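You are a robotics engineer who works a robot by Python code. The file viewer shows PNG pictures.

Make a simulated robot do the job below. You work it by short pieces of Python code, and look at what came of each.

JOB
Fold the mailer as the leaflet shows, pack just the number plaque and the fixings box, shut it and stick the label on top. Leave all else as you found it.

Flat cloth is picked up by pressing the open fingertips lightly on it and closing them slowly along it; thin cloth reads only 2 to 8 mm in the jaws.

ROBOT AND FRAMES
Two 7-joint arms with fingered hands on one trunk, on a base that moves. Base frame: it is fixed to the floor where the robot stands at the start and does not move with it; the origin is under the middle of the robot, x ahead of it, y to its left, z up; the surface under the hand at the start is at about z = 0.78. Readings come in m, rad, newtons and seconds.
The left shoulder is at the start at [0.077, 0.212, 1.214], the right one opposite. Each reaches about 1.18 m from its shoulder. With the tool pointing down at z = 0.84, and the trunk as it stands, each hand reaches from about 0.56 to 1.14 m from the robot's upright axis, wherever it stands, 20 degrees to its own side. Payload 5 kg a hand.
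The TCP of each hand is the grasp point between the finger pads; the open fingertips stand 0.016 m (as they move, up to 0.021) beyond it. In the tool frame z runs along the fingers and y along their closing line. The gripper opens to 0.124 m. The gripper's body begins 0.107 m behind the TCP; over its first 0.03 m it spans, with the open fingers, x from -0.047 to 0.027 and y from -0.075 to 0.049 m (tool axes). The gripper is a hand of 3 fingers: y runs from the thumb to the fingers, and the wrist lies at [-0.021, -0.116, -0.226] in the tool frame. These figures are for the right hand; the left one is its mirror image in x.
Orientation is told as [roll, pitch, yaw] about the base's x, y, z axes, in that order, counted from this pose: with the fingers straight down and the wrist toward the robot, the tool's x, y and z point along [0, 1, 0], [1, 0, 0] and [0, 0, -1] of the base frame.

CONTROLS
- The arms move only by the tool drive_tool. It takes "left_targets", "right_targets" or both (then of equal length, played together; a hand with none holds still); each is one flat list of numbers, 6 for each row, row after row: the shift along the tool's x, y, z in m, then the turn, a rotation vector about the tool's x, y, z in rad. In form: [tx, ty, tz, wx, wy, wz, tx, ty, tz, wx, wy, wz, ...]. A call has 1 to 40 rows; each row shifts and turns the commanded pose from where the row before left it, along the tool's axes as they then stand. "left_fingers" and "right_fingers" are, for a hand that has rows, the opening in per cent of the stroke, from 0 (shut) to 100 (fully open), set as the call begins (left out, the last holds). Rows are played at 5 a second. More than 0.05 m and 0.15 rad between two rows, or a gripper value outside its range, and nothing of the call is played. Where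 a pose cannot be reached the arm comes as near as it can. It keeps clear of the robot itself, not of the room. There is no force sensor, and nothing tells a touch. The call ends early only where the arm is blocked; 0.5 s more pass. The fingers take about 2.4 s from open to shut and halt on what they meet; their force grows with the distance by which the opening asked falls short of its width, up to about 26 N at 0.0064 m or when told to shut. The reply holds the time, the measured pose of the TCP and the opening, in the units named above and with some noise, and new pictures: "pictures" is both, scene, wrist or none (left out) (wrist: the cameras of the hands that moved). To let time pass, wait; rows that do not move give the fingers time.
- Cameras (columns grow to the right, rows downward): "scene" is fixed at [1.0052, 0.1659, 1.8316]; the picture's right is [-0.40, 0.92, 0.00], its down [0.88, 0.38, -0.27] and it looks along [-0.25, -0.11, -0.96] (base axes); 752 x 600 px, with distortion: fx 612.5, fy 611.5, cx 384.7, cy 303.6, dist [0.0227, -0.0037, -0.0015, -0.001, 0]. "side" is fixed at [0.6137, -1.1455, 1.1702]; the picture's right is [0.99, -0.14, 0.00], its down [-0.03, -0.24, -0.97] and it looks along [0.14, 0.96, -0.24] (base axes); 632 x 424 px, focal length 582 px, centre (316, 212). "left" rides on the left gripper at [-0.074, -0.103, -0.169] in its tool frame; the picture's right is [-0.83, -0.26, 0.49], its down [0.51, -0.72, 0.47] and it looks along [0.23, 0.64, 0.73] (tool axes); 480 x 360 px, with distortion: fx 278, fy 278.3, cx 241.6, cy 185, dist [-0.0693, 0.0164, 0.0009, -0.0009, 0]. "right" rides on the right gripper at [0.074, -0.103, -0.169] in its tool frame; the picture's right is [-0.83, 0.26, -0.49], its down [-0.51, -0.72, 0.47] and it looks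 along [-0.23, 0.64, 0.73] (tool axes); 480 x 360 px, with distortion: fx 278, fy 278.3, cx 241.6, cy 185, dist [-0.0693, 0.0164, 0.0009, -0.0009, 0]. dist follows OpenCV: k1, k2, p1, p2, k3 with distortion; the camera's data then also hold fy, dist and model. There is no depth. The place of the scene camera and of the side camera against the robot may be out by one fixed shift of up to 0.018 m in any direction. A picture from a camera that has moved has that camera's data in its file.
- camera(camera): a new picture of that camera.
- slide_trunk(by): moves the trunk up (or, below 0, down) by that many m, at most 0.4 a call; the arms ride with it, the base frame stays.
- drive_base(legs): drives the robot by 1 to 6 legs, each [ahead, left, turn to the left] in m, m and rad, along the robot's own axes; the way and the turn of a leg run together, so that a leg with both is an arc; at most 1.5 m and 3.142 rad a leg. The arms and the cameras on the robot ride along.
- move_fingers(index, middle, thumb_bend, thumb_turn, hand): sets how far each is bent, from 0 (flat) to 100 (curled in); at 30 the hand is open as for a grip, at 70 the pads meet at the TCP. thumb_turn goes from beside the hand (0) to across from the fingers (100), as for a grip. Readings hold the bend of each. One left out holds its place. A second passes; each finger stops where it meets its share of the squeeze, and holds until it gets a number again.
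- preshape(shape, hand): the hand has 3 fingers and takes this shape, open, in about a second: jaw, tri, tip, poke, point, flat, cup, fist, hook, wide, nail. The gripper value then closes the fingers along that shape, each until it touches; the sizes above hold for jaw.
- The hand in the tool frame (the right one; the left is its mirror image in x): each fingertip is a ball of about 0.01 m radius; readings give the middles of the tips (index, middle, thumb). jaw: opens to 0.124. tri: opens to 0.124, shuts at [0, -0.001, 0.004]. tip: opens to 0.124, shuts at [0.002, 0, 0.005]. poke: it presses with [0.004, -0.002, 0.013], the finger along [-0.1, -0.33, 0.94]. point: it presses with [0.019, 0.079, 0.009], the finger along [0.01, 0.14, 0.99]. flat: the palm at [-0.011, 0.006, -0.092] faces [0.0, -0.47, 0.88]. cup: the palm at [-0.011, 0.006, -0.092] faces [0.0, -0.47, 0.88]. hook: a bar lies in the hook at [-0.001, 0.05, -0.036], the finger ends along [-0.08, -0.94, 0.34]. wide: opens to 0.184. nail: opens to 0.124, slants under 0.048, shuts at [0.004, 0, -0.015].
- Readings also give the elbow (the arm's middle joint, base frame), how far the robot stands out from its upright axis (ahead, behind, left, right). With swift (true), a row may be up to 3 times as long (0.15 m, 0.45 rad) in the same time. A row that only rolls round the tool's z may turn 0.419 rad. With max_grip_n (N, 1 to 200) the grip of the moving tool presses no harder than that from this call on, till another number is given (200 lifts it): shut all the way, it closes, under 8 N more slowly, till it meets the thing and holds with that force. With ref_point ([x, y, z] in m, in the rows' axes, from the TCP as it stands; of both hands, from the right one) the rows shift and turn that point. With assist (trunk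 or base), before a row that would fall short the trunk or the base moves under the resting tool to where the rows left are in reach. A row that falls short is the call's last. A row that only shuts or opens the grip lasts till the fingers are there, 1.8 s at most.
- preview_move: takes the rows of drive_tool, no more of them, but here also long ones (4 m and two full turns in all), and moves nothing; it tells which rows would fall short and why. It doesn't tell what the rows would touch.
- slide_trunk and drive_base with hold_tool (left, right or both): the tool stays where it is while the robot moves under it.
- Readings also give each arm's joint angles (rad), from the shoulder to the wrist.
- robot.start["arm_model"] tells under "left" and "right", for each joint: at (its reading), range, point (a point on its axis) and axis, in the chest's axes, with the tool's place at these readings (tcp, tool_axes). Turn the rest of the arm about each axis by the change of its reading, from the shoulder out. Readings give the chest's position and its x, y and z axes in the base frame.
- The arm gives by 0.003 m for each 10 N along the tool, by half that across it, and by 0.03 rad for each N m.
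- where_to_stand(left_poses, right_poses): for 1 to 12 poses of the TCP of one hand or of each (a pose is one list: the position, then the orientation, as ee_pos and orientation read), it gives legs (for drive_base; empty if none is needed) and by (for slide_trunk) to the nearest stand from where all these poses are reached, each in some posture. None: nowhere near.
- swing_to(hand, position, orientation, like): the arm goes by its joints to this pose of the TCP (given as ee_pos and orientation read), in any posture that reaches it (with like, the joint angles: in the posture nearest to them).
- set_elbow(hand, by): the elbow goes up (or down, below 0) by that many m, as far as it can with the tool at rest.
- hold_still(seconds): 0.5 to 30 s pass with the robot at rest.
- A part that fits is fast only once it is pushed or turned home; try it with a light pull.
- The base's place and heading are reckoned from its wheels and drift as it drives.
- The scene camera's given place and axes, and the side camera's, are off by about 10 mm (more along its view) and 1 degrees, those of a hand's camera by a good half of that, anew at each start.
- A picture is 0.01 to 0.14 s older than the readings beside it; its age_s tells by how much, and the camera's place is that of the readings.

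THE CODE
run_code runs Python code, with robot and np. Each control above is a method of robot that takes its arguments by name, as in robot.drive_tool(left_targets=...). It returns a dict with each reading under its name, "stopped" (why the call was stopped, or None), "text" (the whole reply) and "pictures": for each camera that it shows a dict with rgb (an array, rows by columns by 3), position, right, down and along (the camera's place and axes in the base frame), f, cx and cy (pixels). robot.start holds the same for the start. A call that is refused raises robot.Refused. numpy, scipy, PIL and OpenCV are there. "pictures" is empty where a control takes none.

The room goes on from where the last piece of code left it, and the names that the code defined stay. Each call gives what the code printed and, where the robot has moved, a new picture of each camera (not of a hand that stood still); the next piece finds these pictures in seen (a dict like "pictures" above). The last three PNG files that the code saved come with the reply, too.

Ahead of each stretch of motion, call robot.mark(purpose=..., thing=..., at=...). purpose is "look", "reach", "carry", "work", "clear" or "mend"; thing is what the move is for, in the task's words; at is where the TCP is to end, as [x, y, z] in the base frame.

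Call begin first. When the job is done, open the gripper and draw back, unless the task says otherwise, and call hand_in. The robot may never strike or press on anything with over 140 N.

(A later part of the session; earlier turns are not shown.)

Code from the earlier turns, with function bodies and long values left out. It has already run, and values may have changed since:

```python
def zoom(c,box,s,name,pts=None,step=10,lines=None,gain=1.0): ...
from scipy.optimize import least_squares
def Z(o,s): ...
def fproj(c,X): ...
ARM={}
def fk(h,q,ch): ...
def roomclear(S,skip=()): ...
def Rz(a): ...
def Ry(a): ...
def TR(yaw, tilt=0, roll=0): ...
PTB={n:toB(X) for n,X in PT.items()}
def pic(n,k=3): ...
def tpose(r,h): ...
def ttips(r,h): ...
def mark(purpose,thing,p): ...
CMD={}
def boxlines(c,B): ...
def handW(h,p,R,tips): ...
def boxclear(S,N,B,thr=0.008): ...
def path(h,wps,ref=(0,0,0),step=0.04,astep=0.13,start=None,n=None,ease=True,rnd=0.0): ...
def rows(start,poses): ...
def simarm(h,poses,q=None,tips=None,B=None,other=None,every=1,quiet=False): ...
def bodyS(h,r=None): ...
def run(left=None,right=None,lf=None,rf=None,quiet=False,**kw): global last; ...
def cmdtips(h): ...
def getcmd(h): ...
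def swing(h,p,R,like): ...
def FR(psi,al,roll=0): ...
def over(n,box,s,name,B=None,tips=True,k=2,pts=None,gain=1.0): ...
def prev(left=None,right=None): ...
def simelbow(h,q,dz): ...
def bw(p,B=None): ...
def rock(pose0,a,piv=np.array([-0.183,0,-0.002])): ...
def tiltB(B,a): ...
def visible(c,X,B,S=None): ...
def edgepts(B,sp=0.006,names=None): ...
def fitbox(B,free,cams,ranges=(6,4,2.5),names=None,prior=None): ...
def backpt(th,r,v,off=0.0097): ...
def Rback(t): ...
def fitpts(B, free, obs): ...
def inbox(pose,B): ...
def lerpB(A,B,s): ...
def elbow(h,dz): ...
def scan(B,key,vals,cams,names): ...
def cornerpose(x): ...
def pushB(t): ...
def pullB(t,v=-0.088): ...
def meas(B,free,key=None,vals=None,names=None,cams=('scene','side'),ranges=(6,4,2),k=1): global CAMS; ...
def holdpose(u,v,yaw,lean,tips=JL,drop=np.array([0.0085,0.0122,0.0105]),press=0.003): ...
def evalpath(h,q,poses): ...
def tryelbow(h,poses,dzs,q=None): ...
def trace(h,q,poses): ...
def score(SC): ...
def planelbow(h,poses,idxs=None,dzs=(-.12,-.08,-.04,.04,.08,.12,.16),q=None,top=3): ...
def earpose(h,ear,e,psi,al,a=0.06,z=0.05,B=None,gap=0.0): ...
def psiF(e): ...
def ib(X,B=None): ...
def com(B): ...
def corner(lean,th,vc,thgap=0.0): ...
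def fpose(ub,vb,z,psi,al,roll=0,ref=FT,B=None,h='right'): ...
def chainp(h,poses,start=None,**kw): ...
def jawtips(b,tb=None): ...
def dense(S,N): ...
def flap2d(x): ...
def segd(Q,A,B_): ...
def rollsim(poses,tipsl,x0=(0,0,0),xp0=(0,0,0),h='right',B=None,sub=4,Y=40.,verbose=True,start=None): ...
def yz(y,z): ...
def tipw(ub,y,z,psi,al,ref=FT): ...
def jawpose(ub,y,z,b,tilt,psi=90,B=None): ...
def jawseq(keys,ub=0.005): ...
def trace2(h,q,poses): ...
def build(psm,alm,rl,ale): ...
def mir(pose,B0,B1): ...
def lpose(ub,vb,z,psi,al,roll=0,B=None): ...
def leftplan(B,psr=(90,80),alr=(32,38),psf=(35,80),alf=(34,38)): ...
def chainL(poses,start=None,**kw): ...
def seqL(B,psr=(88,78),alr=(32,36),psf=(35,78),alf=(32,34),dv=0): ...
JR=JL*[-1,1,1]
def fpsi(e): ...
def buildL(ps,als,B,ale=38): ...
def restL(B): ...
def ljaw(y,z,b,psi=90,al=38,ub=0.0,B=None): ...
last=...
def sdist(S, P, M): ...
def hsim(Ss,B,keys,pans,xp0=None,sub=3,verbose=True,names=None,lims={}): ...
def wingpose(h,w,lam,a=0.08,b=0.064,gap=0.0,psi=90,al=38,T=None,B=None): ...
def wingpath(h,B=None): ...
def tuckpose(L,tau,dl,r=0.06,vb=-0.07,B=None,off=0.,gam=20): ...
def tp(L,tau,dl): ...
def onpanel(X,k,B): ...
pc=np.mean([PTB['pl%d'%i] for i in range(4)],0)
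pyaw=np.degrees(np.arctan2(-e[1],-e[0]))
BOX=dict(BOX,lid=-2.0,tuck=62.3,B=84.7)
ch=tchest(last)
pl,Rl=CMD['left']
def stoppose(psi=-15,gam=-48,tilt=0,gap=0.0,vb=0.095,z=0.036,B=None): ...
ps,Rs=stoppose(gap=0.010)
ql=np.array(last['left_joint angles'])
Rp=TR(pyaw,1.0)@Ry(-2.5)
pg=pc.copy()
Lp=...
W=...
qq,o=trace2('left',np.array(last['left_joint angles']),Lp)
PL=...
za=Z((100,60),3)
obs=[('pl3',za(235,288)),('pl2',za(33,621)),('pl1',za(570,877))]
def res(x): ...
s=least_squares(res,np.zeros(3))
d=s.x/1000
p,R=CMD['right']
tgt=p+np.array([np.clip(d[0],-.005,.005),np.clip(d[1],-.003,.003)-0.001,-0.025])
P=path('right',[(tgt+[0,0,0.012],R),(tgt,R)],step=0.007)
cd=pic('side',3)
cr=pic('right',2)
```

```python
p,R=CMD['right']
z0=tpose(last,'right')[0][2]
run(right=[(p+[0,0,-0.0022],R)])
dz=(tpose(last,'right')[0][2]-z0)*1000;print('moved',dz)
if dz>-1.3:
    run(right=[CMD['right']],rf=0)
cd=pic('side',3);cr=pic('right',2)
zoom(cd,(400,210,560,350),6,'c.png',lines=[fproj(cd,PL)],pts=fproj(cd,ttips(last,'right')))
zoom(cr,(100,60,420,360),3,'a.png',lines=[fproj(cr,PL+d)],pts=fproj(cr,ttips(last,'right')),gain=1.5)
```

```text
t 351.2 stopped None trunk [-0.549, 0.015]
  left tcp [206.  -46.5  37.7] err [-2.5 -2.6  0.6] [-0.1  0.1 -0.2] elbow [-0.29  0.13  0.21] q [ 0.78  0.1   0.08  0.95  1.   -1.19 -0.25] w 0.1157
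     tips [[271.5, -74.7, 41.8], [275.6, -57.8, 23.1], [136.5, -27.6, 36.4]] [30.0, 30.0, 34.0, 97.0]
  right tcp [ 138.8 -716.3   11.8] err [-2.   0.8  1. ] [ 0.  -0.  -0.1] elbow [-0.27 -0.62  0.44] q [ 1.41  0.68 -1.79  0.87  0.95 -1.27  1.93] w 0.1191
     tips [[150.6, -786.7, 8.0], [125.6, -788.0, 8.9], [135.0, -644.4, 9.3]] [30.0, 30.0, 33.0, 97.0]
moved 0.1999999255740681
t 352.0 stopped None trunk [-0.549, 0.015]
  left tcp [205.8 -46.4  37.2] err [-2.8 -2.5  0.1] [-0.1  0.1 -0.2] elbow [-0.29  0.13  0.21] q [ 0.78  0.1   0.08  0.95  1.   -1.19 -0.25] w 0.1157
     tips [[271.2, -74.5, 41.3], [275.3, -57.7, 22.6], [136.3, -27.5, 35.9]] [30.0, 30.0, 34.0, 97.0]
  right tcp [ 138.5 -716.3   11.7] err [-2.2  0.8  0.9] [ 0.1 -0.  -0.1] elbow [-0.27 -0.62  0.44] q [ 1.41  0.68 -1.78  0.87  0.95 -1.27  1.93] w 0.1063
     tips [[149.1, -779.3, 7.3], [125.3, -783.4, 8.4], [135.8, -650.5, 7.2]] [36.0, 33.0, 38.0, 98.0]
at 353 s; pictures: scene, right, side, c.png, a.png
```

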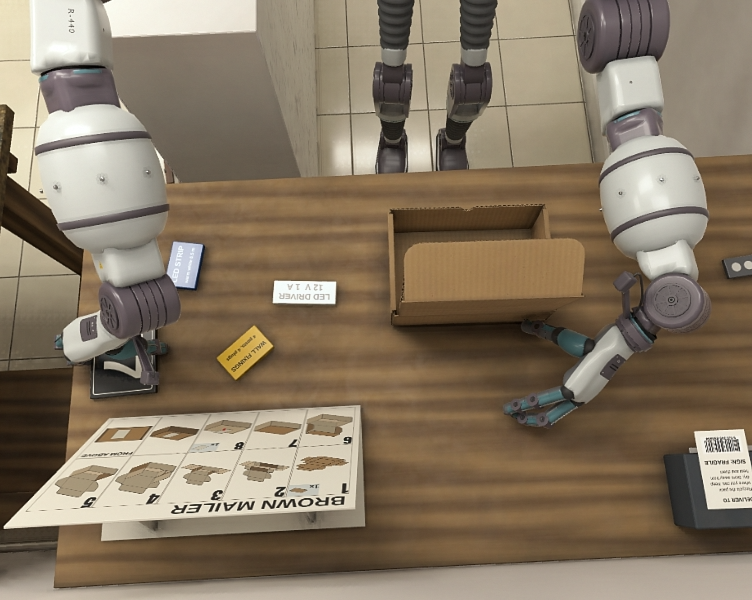

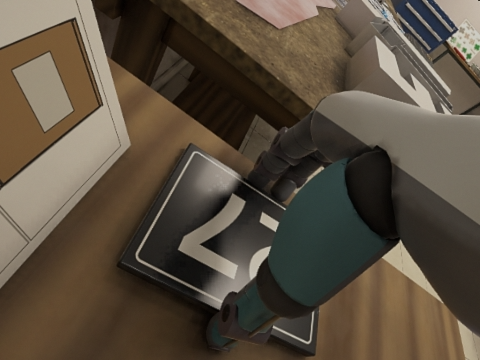

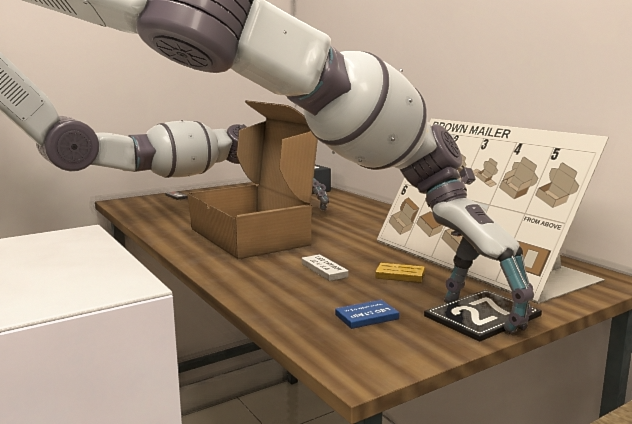

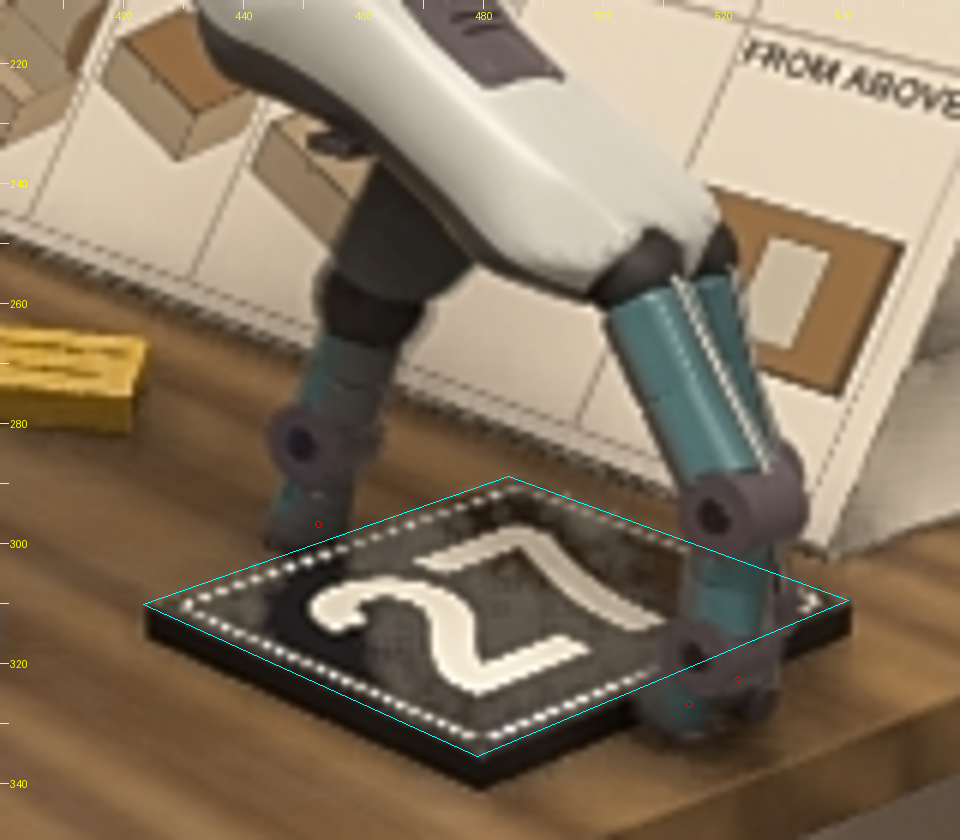

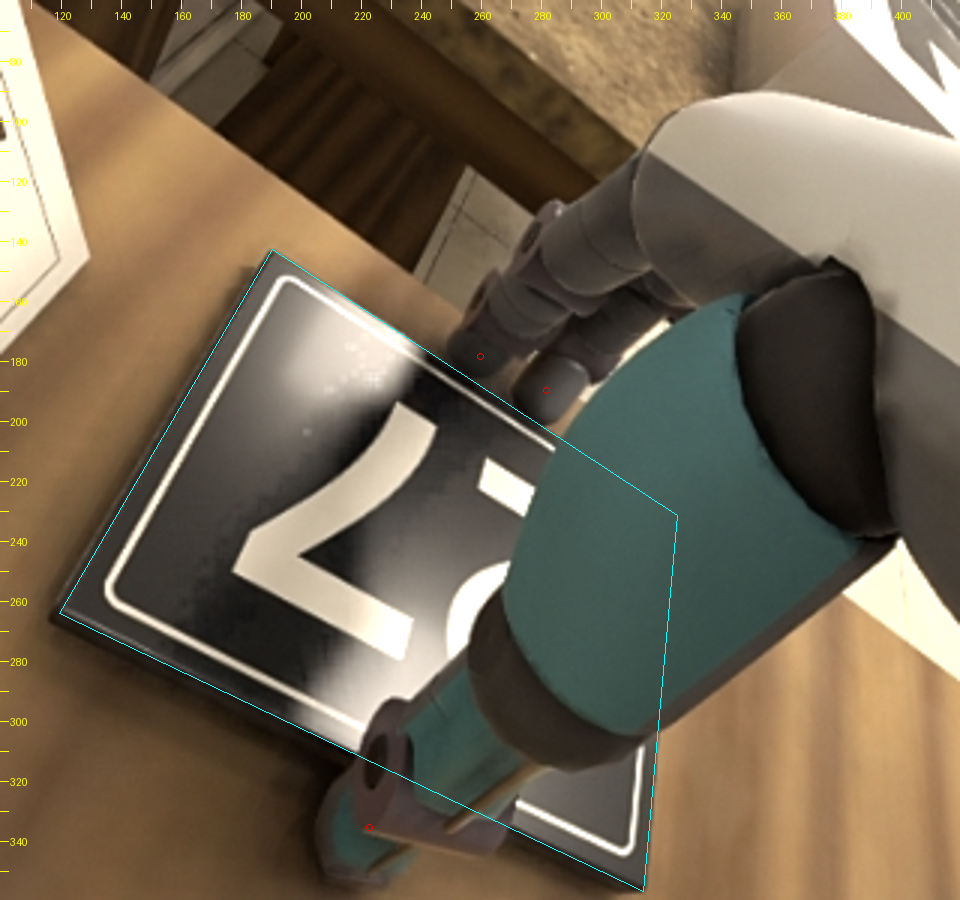

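```python
p,R=CMD['right']
mark('carry','number plaque',bw((-0.004,0,0.013)))
run(right=[(p+[0,0,0.001],R),(p+[0,0,0.002],R),(p+[0,0,0.0025],R),(p+[0,0,0.0025],R)])
b=last['right_bend']
if b[1]>=34:
    run(right=path('right',[(p+[0,0,0.035],R)],step=0.008))
cd=pic('side',2);cr=pic('right',2)
zoom(cd,(400,210,560,350),6,'c.png',lines=[fproj(cd,PL)],pts=fproj(cd,ttips(last,'right')))
zoom(cr,(100,60,420,360),3,'a.png',pts=fproj(cr,ttips(last,'right')),gain=1.5)
```

```text
t 354.1 stopped None trunk [-0.549, 0.015]
  left tcp [207.5 -44.4  39.2] err [-1.  -0.4  2.1] [-0.1  0.1 -0.2] elbow [-0.29  0.13  0.21] q [ 0.78  0.1   0.08  0.95  1.   -1.19 -0.25] w 0.1157
     tips [[273.0, -72.5, 43.3], [277.1, -55.6, 24.6], [138.0, -25.4, 37.9]] [30.0, 30.0, 34.0, 97.0]
  right tcp [ 138.2 -717.3   12.5] err [-2.6 -0.3 -0.8] [ 0.1 -0.  -0.1] elbow [-0.27 -0.62  0.44] q [ 1.41  0.68 -1.78  0.87  0.95 -1.27  1.93] w 0.1082
     tips [[148.6, -777.1, 7.3], [124.5, -778.8, 9.2], [134.8, -653.4, 7.1]] [37.0, 37.0, 34.0, 98.0]
t 355.9 stopped None trunk [-0.549, 0.015]
  left tcp [207.5 -44.4  38.9] err [-1.  -0.4  1.8] [-0.1  0.1 -0.2] elbow [-0.29  0.13  0.21] q [ 0.78  0.1   0.08  0.95  1.   -1.19 -0.25] w 0.1157
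     tips [[273.0, -72.5, 43.0], [277.1, -55.6, 24.3], [138.0, -25.4, 37.6]] [30.0, 30.0, 34.0, 97.0]
  right tcp [ 140.1 -718.    45.4] err [-0.6 -1.  -0.4] [ 0.1  0.  -0.1] elbow [-0.27 -0.64  0.46] q [ 1.45  0.72 -1.77  0.94  0.94 -1.32  1.93] w 0.1082
     tips [[150.5, -777.8, 40.2], [126.4, -779.5, 42.2], [136.8, -654.1, 40.0]] [37.0, 37.0, 34.0, 98.0]
at 357 s; pictures: scene, right, side, c.png, a.png
```

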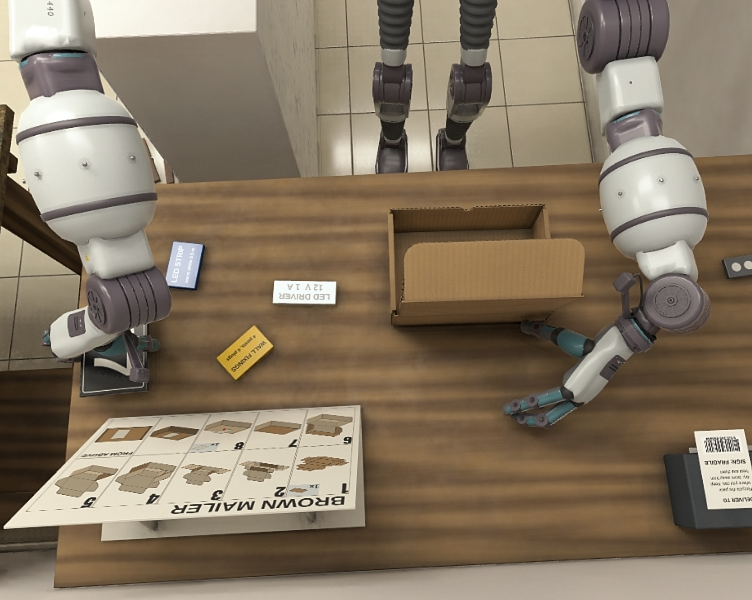

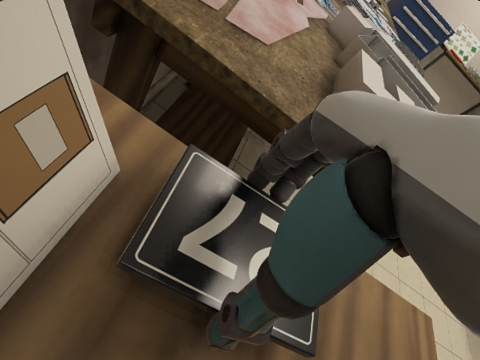

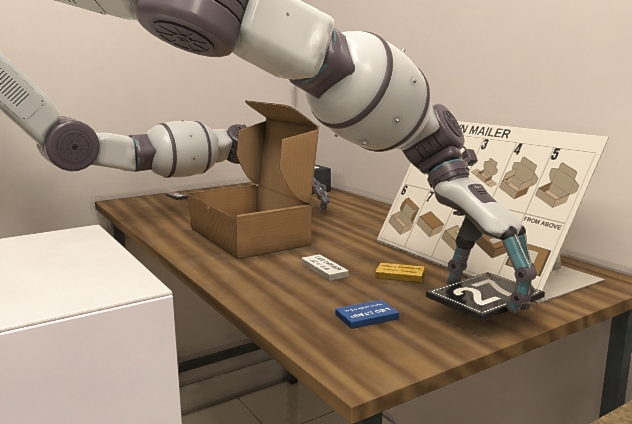

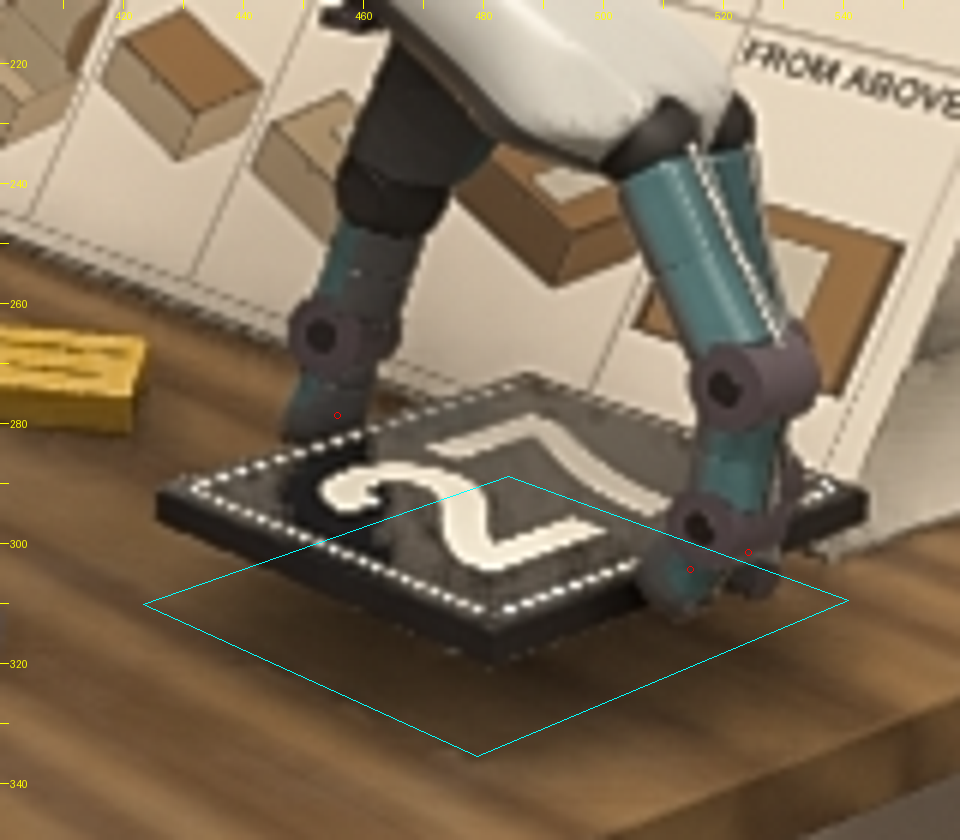

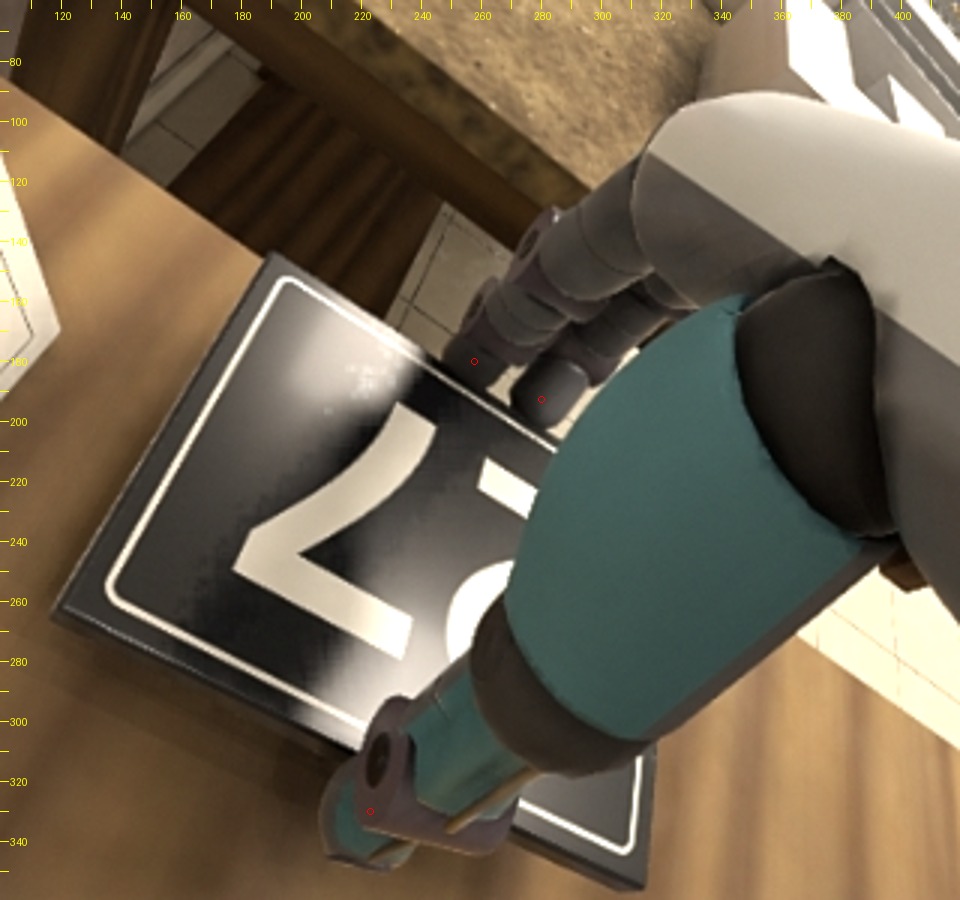

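```python
p,R=CMD['right']
Rq=Rz(BOX['yaw']-pyaw)@Rp
tipsP=np.array(last['right_fingertips']);print(tipsP*1000)
# plaque outline in the tool frame
ex=np.array([[a,b,-0.0095] for a in np.linspace(-0.074,0.074,12) for b in(-0.0545,0.0545)]+[[a,b,-0.0095] for b in np.linspace(-0.0545,0.0545,9) for a in(-0.074,0.074)])
PLQ=(ex[:,[1,0,2]]+[-0.0015,-0.002,0])@(Rz(-pyaw)@Rp)
def plq(p,R): return np.c_[p+PLQ@R.T,np.full(len(PLQ),0.004)]
Rzq=lambda a:Rz(a)@Rq
C=path('right',[(p+[-0.005,0.02,0.04],Rzq(-80)),(np.array([0.02,-0.52,0.115]),Rzq(-35)),(bw((-0.075,-0.25,0.128)),Rq),(bw((-0.075,-0.07,0.128)),Rq),(bw((-0.02,0,0.122)),Rq),(bw((-0.005,0,0.108)),Rq)],step=0.034,astep=0.11,rnd=1.2)
print(len(C))
simarm('right',C,tips=tipsP,B=BOX,other=bodyS('left'),every=2)
for i,(a,b) in enumerate(C):
    S=plq(a,b);S2,N=handW('right',a,b,tipsP);o=boxclear(np.r_[S,S2],['plq']*len(S)+N,BOX,0.025)
    if o:print(i,o)
prev(right=C)
```

```text
[[  7.8  60.1   5.8]
 [-16.4  60.7   4.9]
 [ -0.1 -64.1   4.4]]
24
 0 e0 el[-0.28 -0.65  0.47] lim0.67 arm 153 lf2 hand 47 table other 329 {}
 2 e0 el[-0.31 -0.68  0.5 ] lim0.66 arm 201 lf2 hand 77 table other 333 {}
 4 e0 el[-0.34 -0.71  0.51] lim0.70 arm 229 strip hand 79 strip other 336 {}
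 6 e0 el[-0.36 -0.72  0.52] lim0.70 arm 239 cab hand 93 table other 338 {}
 8 e0 el[-0.37 -0.73  0.52] lim0.65 arm 224 cab hand 97 strip other 339 {}
10 e0 el[-0.38 -0.74  0.53] lim0.54 arm 213 cab hand 97 driver other 339 {}
12 e0 el[-0.38 -0.74  0.53] lim0.44 arm 203 cab hand 97 driver other 339 {}
14 e0 el[-0.36 -0.73  0.53] lim0.38 arm 199 cab hand 101 driver other 338 {}
16 e0 el[-0.32 -0.69  0.51] lim0.37 arm 205 cab hand 108 driver other 285 {}
18 e0 el[-0.27 -0.64  0.5 ] lim0.39 arm 219 cab hand 114 table other 230 {}
20 e0 el[-0.23 -0.59  0.49] lim0.47 arm 244 cab hand 113 table other 172 {}
22 e0 el[-0.2  -0.54  0.48] lim0.62 arm 258 table hand 104 table other 116 {}
23 e0 el[-0.2  -0.54  0.48] lim0.66 arm 249 table hand 94 table other 103 {}
18 {'wR': 'mid 22'}
19 {'wR': 'mid 15'}
20 {'tR': 'plq 25', 'iR': 'plq 25'}
21 {'F': 'thbT 20'}
22 {'F': 'thbT 17'}
23 {'F': 'thbT 17', 'lid': 'mid 22'}
['every row is in reach']
at 359 s; pictures: scene, side
```

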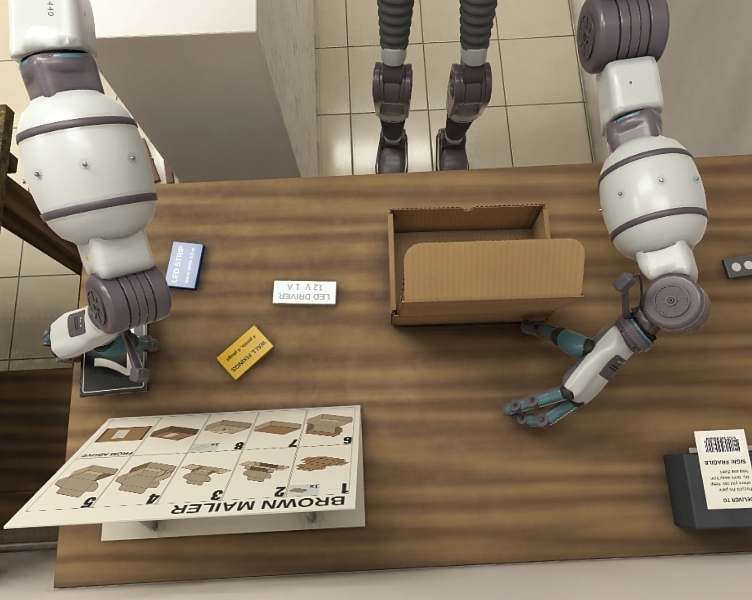

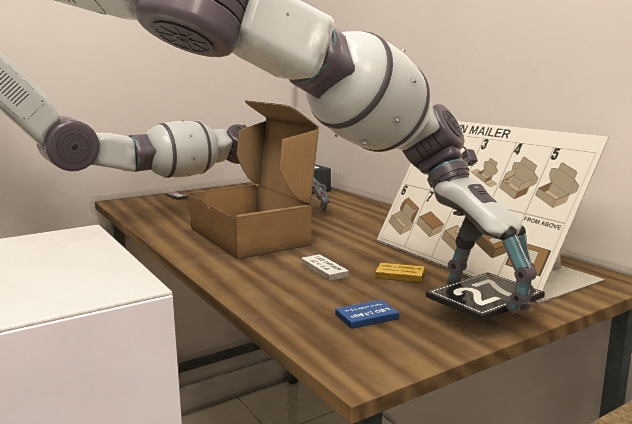

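```python
C=path('right',[(p+[-0.005,0.02,0.04],Rzq(-80)),(np.array([0.02,-0.52,0.115]),Rzq(-35)),(bw((-0.08,-0.25,0.128)),Rq),(bw((-0.08,-0.065,0.128)),Rq),(bw((-0.018,0,0.12)),Rq),(bw((-0.003,0,0.098)),Rq)],step=0.034,astep=0.11,rnd=1.2)
run(right=C)
cs=pic('scene',2);cd=pic('side',2);cr=pic('right',2)
S=plq(*tpose(last,'right'))
zoom(cs,(300,160,670,380),3,'b.png',lines=boxlines(cs,BOX),pts=fproj(cs,ttips(last,'right')))
zoom(cd,(170,120,340,270),6,'c.png',lines=boxlines(cd,BOX),pts=fproj(cd,ttips(last,'right')))
zoom(cr,(0,0,480,360),2,'a.png',lines=boxlines(cr,BOX)[:9],pts=fproj(cr,ttips(last,'right')),gain=1.8)
```

```text
t 366.0 stopped None trunk [-0.549, 0.015]
  left tcp [207.4 -44.2  38.7] err [-1.2 -0.3  1.6] [-0.1  0.1 -0.2] elbow [-0.29  0.13  0.21] q [ 0.78  0.1   0.08  0.95  1.   -1.19 -0.26] w 0.1157
     tips [[272.8, -72.3, 42.8], [276.9, -55.5, 24.1], [137.9, -25.3, 37.4]] [30.0, 30.0, 34.0, 97.0]
  right tcp [  22.6 -119.8   97.6] err [ 0.5 -0.7 -0.4] [ 0.   0.1 -0.1] elbow [-0.2  -0.53  0.47] q [ 1.52  0.46 -1.87  1.83  0.56 -1.26  1.63] w 0.107
     tips [[83.0, -112.1, 93.8], [83.6, -136.7, 94.8], [-41.4, -119.0, 92.2]] [37.0, 37.0, 34.0, 98.0]
at 367 s; pictures: scene, right, side, b.png, c.png, a.png
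```

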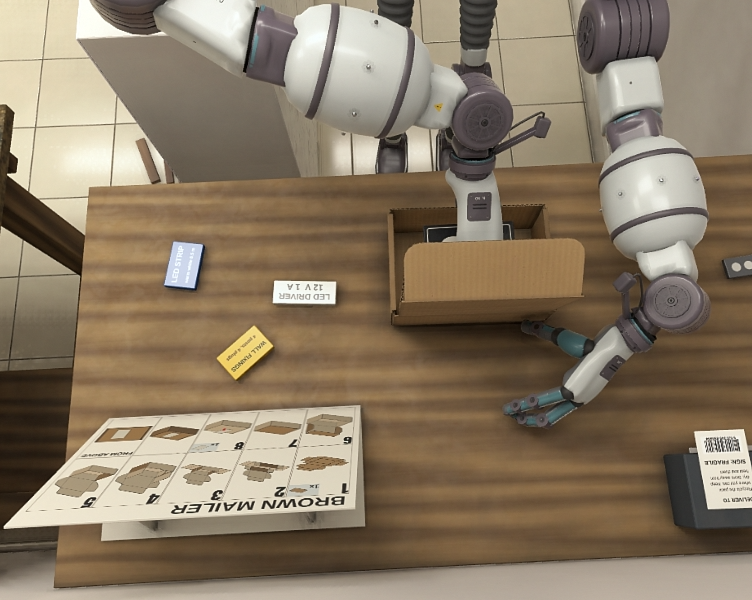

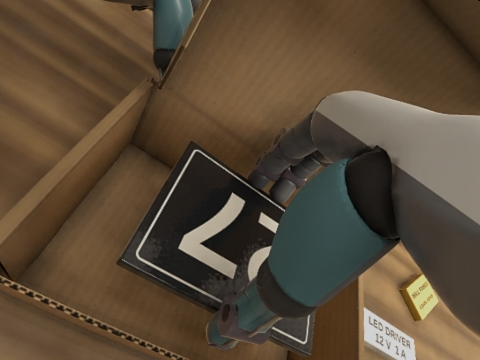

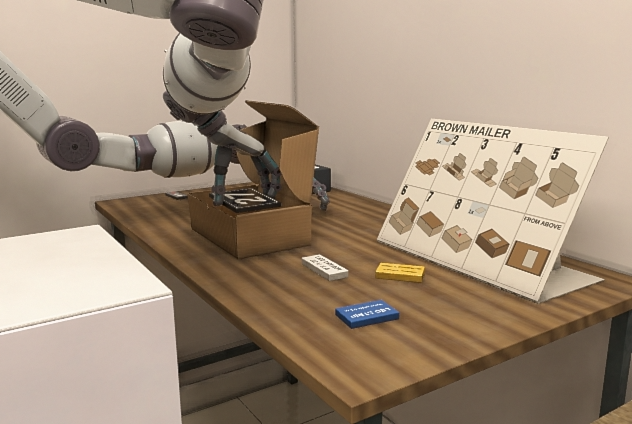

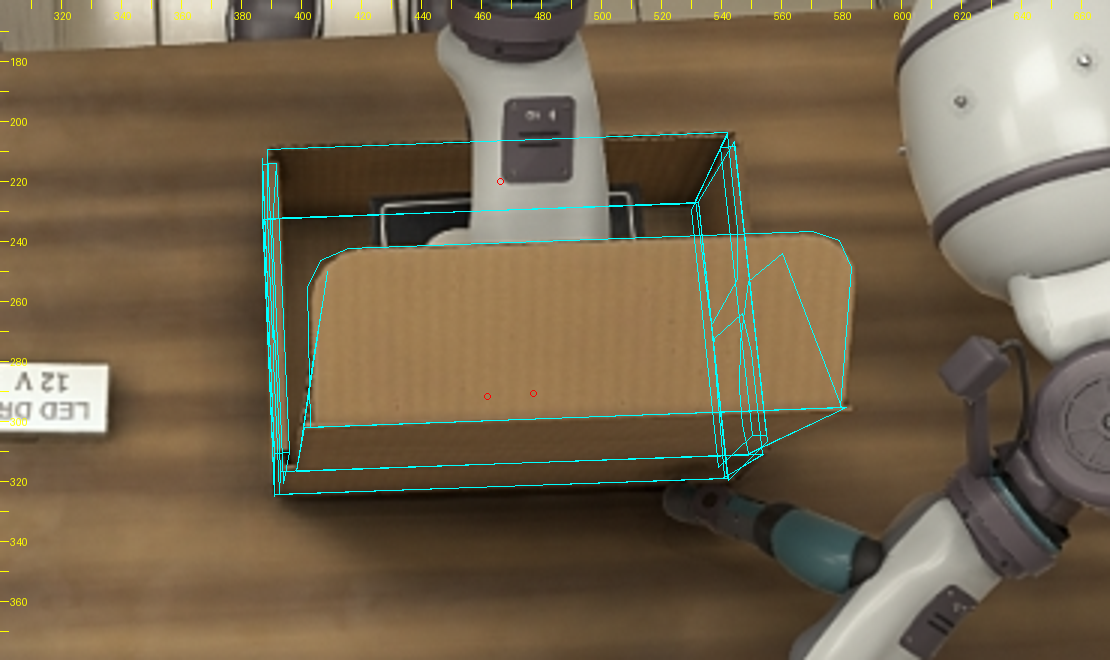

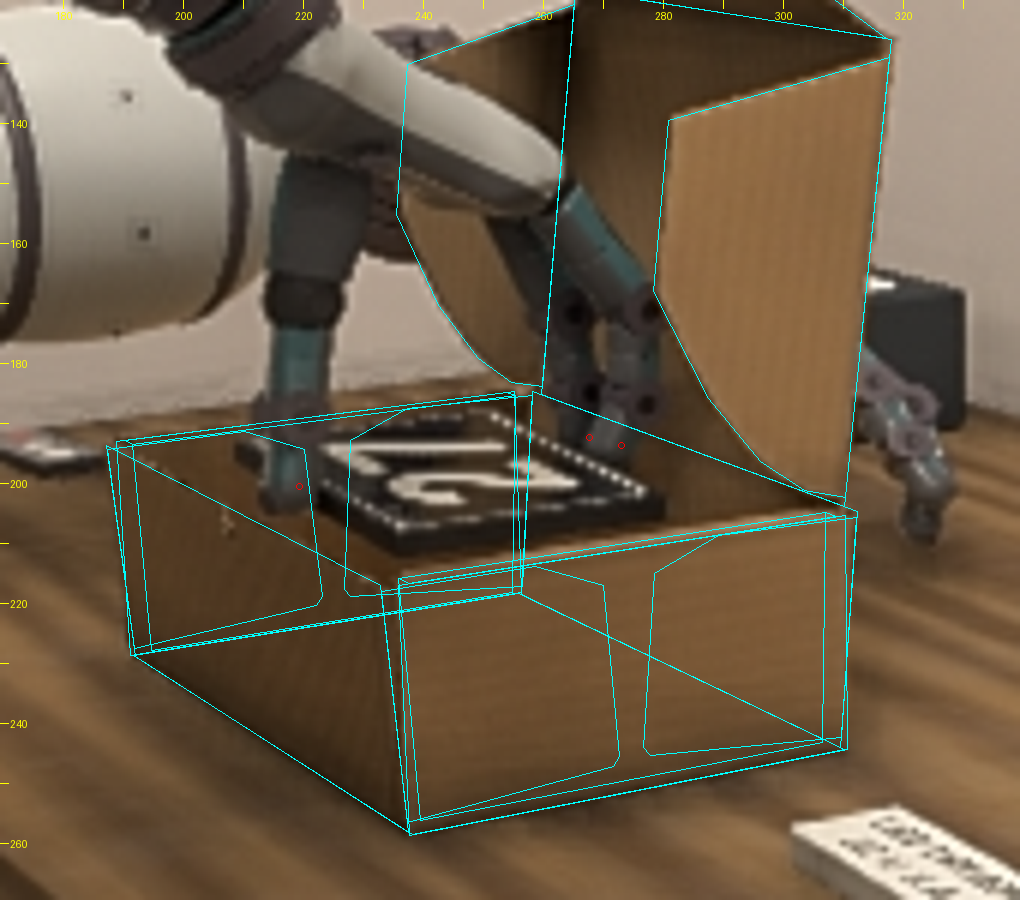

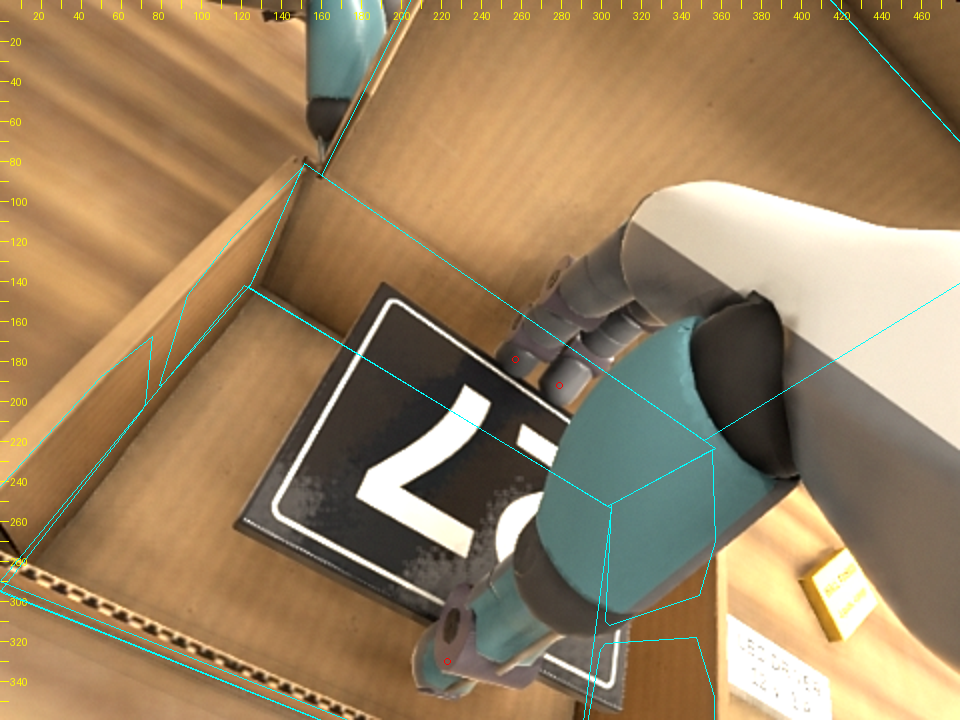

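```python
P=path('right',[(bw((0.002,0,0.075)),Rq),(bw((0.002,0,0.022)),Rq)],step=0.022)
P+=path('right',[(bw((0.002,0,0.0142)),Rq)],step=0.004,start=P[-1])
run(right=P)
cd=pic('side',1);cr=pic('right',2)
zoom(cr,(0,0,480,360),2,'a.png',pts=fproj(cr,ttips(last,'right')),gain=2.2)
```

```text
t 370.7 stopped None trunk [-0.549, 0.015]
  left tcp [207.4 -44.   39.1] err [-1.2 -0.   2. ] [-0.1  0.1 -0.2] elbow [-0.29  0.13  0.21] q [ 0.78  0.1   0.08  0.95  1.   -1.19 -0.26] w 0.1157
     tips [[272.8, -72.1, 43.2], [276.9, -55.2, 24.5], [137.9, -25.0, 37.8]] [30.0, 30.0, 34.0, 97.0]
  right tcp [  27.  -119.    14.2] err [-0.2  0.1 -0. ] [-0.1 -0.  -0.2] elbow [-0.21 -0.51  0.43] q [ 1.42  0.42 -1.91  1.7   0.46 -1.18  1.66] w 0.1066
     tips [[87.4, -111.3, 10.5], [86.8, -135.2, 10.7], [-37.0, -118.1, 8.6]] [37.0, 37.0, 34.0, 98.0]
at 371 s; pictures: scene, right, side, a.png
```

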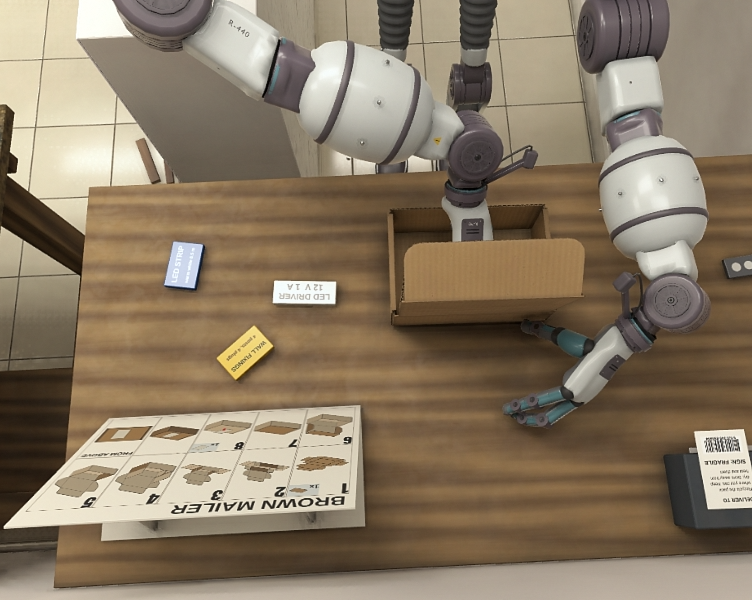

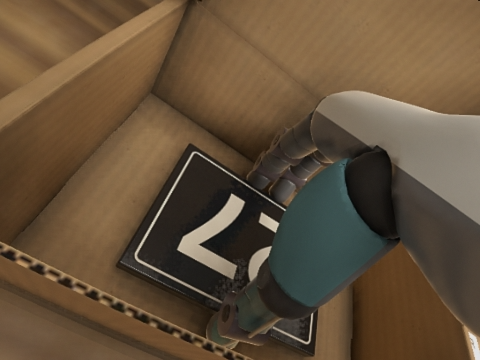

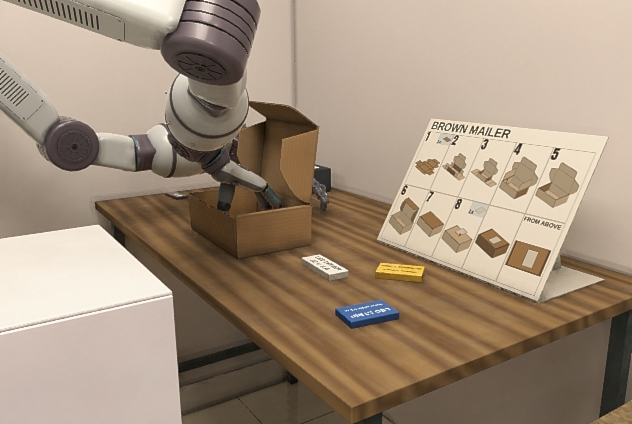

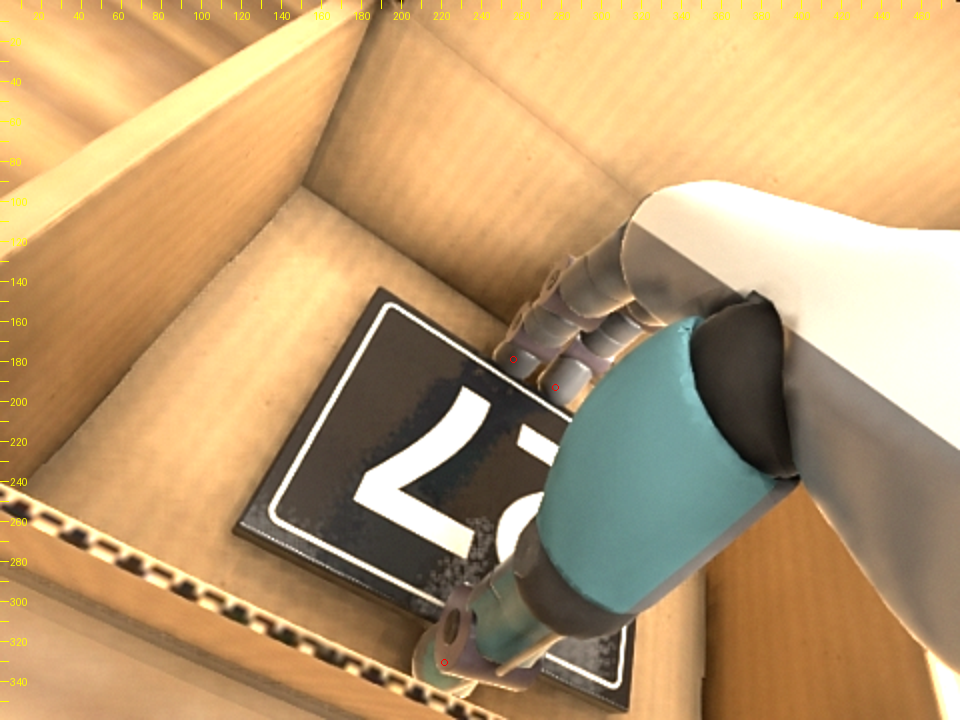

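```python
p,R=CMD['right']
mark('clear','number plaque',bw((-0.01,0,0.12)))
run(right=[(p+[0,0,-0.0005],R)],rf=92,quiet=True);print(last['right_gripper_width'],last['right_bend'],np.round(ib(ttips(last,'right'))*1000))
run(right=path('right',[(p+[0,0,0.022],R)],step=0.012),quiet=True)
fc=np.mean([PTB['fx%d'%i] for i in range(4)],0);e=PTB['fx1']-PTB['fx0']+PTB['fx2']-PTB['fx3'];e2=PTB['fx2']-PTB['fx1']+PTB['fx3']-PTB['fx0']
fyaw=np.degrees(np.arctan2(e2[1],e2[0]))+90;print(fc,fyaw,np.degrees(np.arctan2(e[1],e[0])))
Rf=TR(fyaw,0.5)@Ry(-1.5);fg=fc.copy();fg[2]=0;fg[:2]-=(Rf@np.array([-0.002,0,0.004]))[:2];fg+=[0.003,0,0]
W=path('right',[(bw((0,0,0.11)),R),(bw((-0.065,-0.06,0.13)),R),(bw((-0.06,-0.2,0.128)),Rz(10)@R),(fg+[-0.025,0.04,0.085],Rf),(fg+[0,0,0.06],Rf),(fg+[0,0,0.04],Rf)],step=0.04,rnd=0.8)
print(len(W))
simarm('right',W,tips=jawtips(45),B=BOX,every=2)
ok=True
for i,(a,b) in enumerate(W):
    S2,N=handW('right',a,b,jawtips(37 if i<2 else 45));o=boxclear(S2,N,BOX,0.02)
    if o:print(i,o)
cr=pic('right',1)
```

```text
0.1124 [35.0, 35.0, 32.0, 98.0] [[ 66.   8.  12.]
 [ 65. -16.  13.]
 [-65.   0.  10.]]
[ 0.147 -0.506  0.011] 40.599713972633744 40.45224668859073
16
 0 e0 el[-0.2  -0.52  0.45] lim0.67 arm 197 table hand 44 table {}
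 2 e0 el[-0.21 -0.55  0.48] lim0.60 arm 256 table hand 103 table {}
 4 e0 el[-0.25 -0.62  0.5 ] lim0.44 arm 235 cab hand 117 table {}
 6 e0 el[-0.3  -0.68  0.52] lim0.41 arm 216 cab hand 117 table {}
 8 e0 el[-0.34 -0.72  0.54] lim0.50 arm 220 cab hand 96 driver {}
10 e0 el[-0.33 -0.71  0.56] lim0.43 arm 236 driver hand 81 driver {}
12 e0 el[-0.29 -0.67  0.6 ] lim0.19 arm 223 driver hand 67 driver {}
14 e0 el[-0.3  -0.68  0.51] lim0.59 arm 172 lf2 hand 32 lf1 {}
15 e0 el[-0.3  -0.67  0.49] lim0.62 arm 162 lf2 hand 25 lf1 {}
0 {'F': 'thb 16', 'B': 'mid 9', 'lid': 'mid 9'}
1 {'F': 'thbT 18', 'lid': 'mid 17'}
4 {'wR': 'mid 15'}
5 {'wR': 'mid 16'}
at 375 s; pictures: scene, right, side
```

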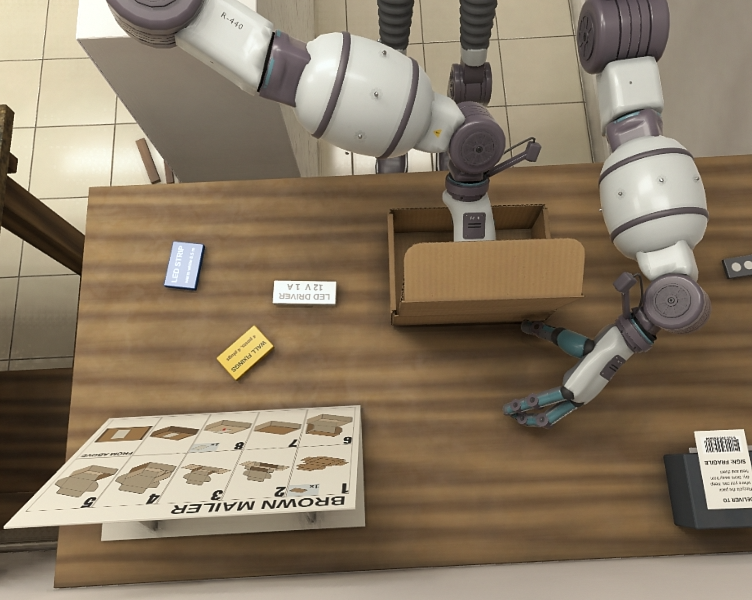

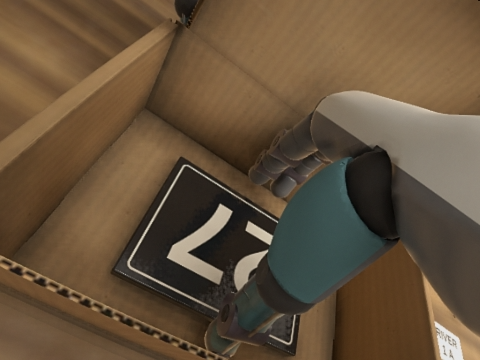

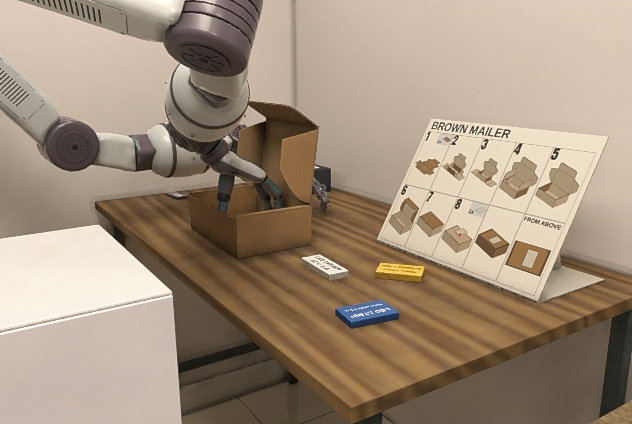

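```python
qr=np.array(last['right_joint angles'])
def fixpath(yaw):
    Rf=TR(yaw,0.5)@Ry(-1.5);fg=fc.copy();fg[2]=0;fg[:2]-=(Rf@np.array([-0.002,0,0.004]))[:2];fg+=[0.003,0,0]
    return path('right',[(bw((0,0,0.11)),R),(bw((-0.07,-0.06,0.13)),R),(bw((-0.07,-0.19,0.128)),Rz(np.sign(yaw)*8)@R),(fg+[-0.025,0.04,0.085],Rf),(fg+[0,0,0.06],Rf),(fg+[0,0,0.036],Rf)],step=0.04,rnd=0.8),fg,Rf
for yaw in(fyaw,fyaw-90):
    W,fg,Rf=fixpath(yaw);q,o=trace2('right',qr,W);print(yaw,len(W),np.round(q,2));print(np.round(o[:,[1,3,4,5]].T,2))
    for i,(a,b) in enumerate(W):
        S2,N=handW('right',a,b,jawtips(37));o=boxclear(S2,N,BOX,0.02)
        if o:print(i,o)
    print(roomclear(handW('right',fg+[0,0,0.0155],Rf,jawtips(37 if yaw<0 else 45))[0],skip=('table',)))
```

```text
40.599713972633744 17 [ 1.52  0.82 -1.93  1.17  2.15 -0.46 -0.82]
[[0.67 0.69 0.61 0.51 0.44 0.4  0.39 0.39 0.45 0.54 0.49 0.39 0.18 0.33 0.52 0.61 0.64]
 [1.21 1.25 1.28 1.31 1.31 1.24 1.15 1.05 0.91 0.75 0.59 0.43 0.22 0.29 0.41 0.45 0.46]
 [0.03 0.06 0.08 0.09 0.07 0.09 0.09 0.1  0.14 0.16 0.18 0.23 0.38 0.75 0.29 0.14 0.04]
 [0.45 0.47 0.48 0.49 0.49 0.5  0.51 0.52 0.53 0.54 0.55 0.57 0.61 0.57 0.53 0.5  0.49]]
0 {'F': 'thb 16', 'B': 'mid 9', 'lid': 'mid 9'}
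1 {'F': 'thbT 19', 'lid': 'mid 17'}
2 {'F': 'thbT 15'}
4 {'wR': 'mid 19'}
5 {'wR': 'mid 12'}
(np.float64(0.022703596647952826), 'lf1')
-49.400286027366256 17 [ 1.46  0.71 -1.81  1.35  0.72 -1.19  1.8 ]
[[0.67 0.69 0.61 0.51 0.44 0.41 0.39 0.39 0.44 0.52 0.61 0.7  0.69 0.69 0.72 0.76 0.75]
 [1.21 1.25 1.28 1.31 1.31 1.31 1.3  1.27 1.27 1.28 1.29 1.3  1.31 1.32 1.28 1.22 1.19]
 [0.03 0.06 0.08 0.1  0.07 0.07 0.07 0.06 0.04 0.08 0.09 0.1  0.11 0.12 0.11 0.09 0.03]
 [0.45 0.47 0.48 0.49 0.49 0.5  0.5  0.51 0.51 0.51 0.5  0.5  0.49 0.49 0.48 0.47 0.46]]
0 {'F': 'thb 16', 'B': 'mid 9', 'lid': 'mid 9'}
1 {'F': 'thbT 19', 'lid': 'mid 17'}
2 {'F': 'thbT 15'}
4 {'wR': 'mid 19'}
5 {'wR': 'mid 16'}
(np.float64(0.029880844017775087), 'lf1')
at 375 s; pictures: none, as the robot has not moved
```

```python
W,fg,Rf=fixpath(fyaw-90)
mark('reach','fixings box',fg+[0,0,0.0155])
run(right=W,rf=84)
FX=np.array([PTB['fx%d'%i] for i in(0,1,2,3,0)])
cd=pic('side',2);cr=pic('right',2)
zoom(cd,(330,190,490,310),6,'c.png',lines=[fproj(cd,FX)],pts=fproj(cd,ttips(last,'right')))
zoom(cr,(100,60,420,360),3,'a.png',lines=[fproj(cr,FX)],pts=fproj(cr,ttips(last,'right')),gain=1.3)
```

```text
t 378.9 stopped None trunk [-0.549, 0.015]
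  left tcp [208.  -44.   39.3] err [-0.6 -0.1  2.2] [-0.1  0.1 -0.2] elbow [-0.3   0.13  0.21] q [ 0.78  0.1   0.08  0.96  1.   -1.2  -0.25] w 0.1157
     tips [[273.5, -72.2, 43.4], [277.6, -55.3, 24.7], [138.5, -25.1, 38.0]] [30.0, 30.0, 34.0, 97.0]
  right tcp [ 150.8 -504.7   35.9] err [-1.1 -0.4 -0.1] [-0.1 -0.2  0.1] elbow [-0.27 -0.63  0.46] q [ 1.47  0.71 -1.82  1.36  0.72 -1.19  1.81] w 0.1046
     tips [[197.6, -546.1, 31.1], [179.9, -561.9, 32.4], [109.5, -457.1, 31.4]] [37.0, 36.0, 36.0, 98.0]
at 380 s; pictures: scene, right, side, c.png, a.png
```

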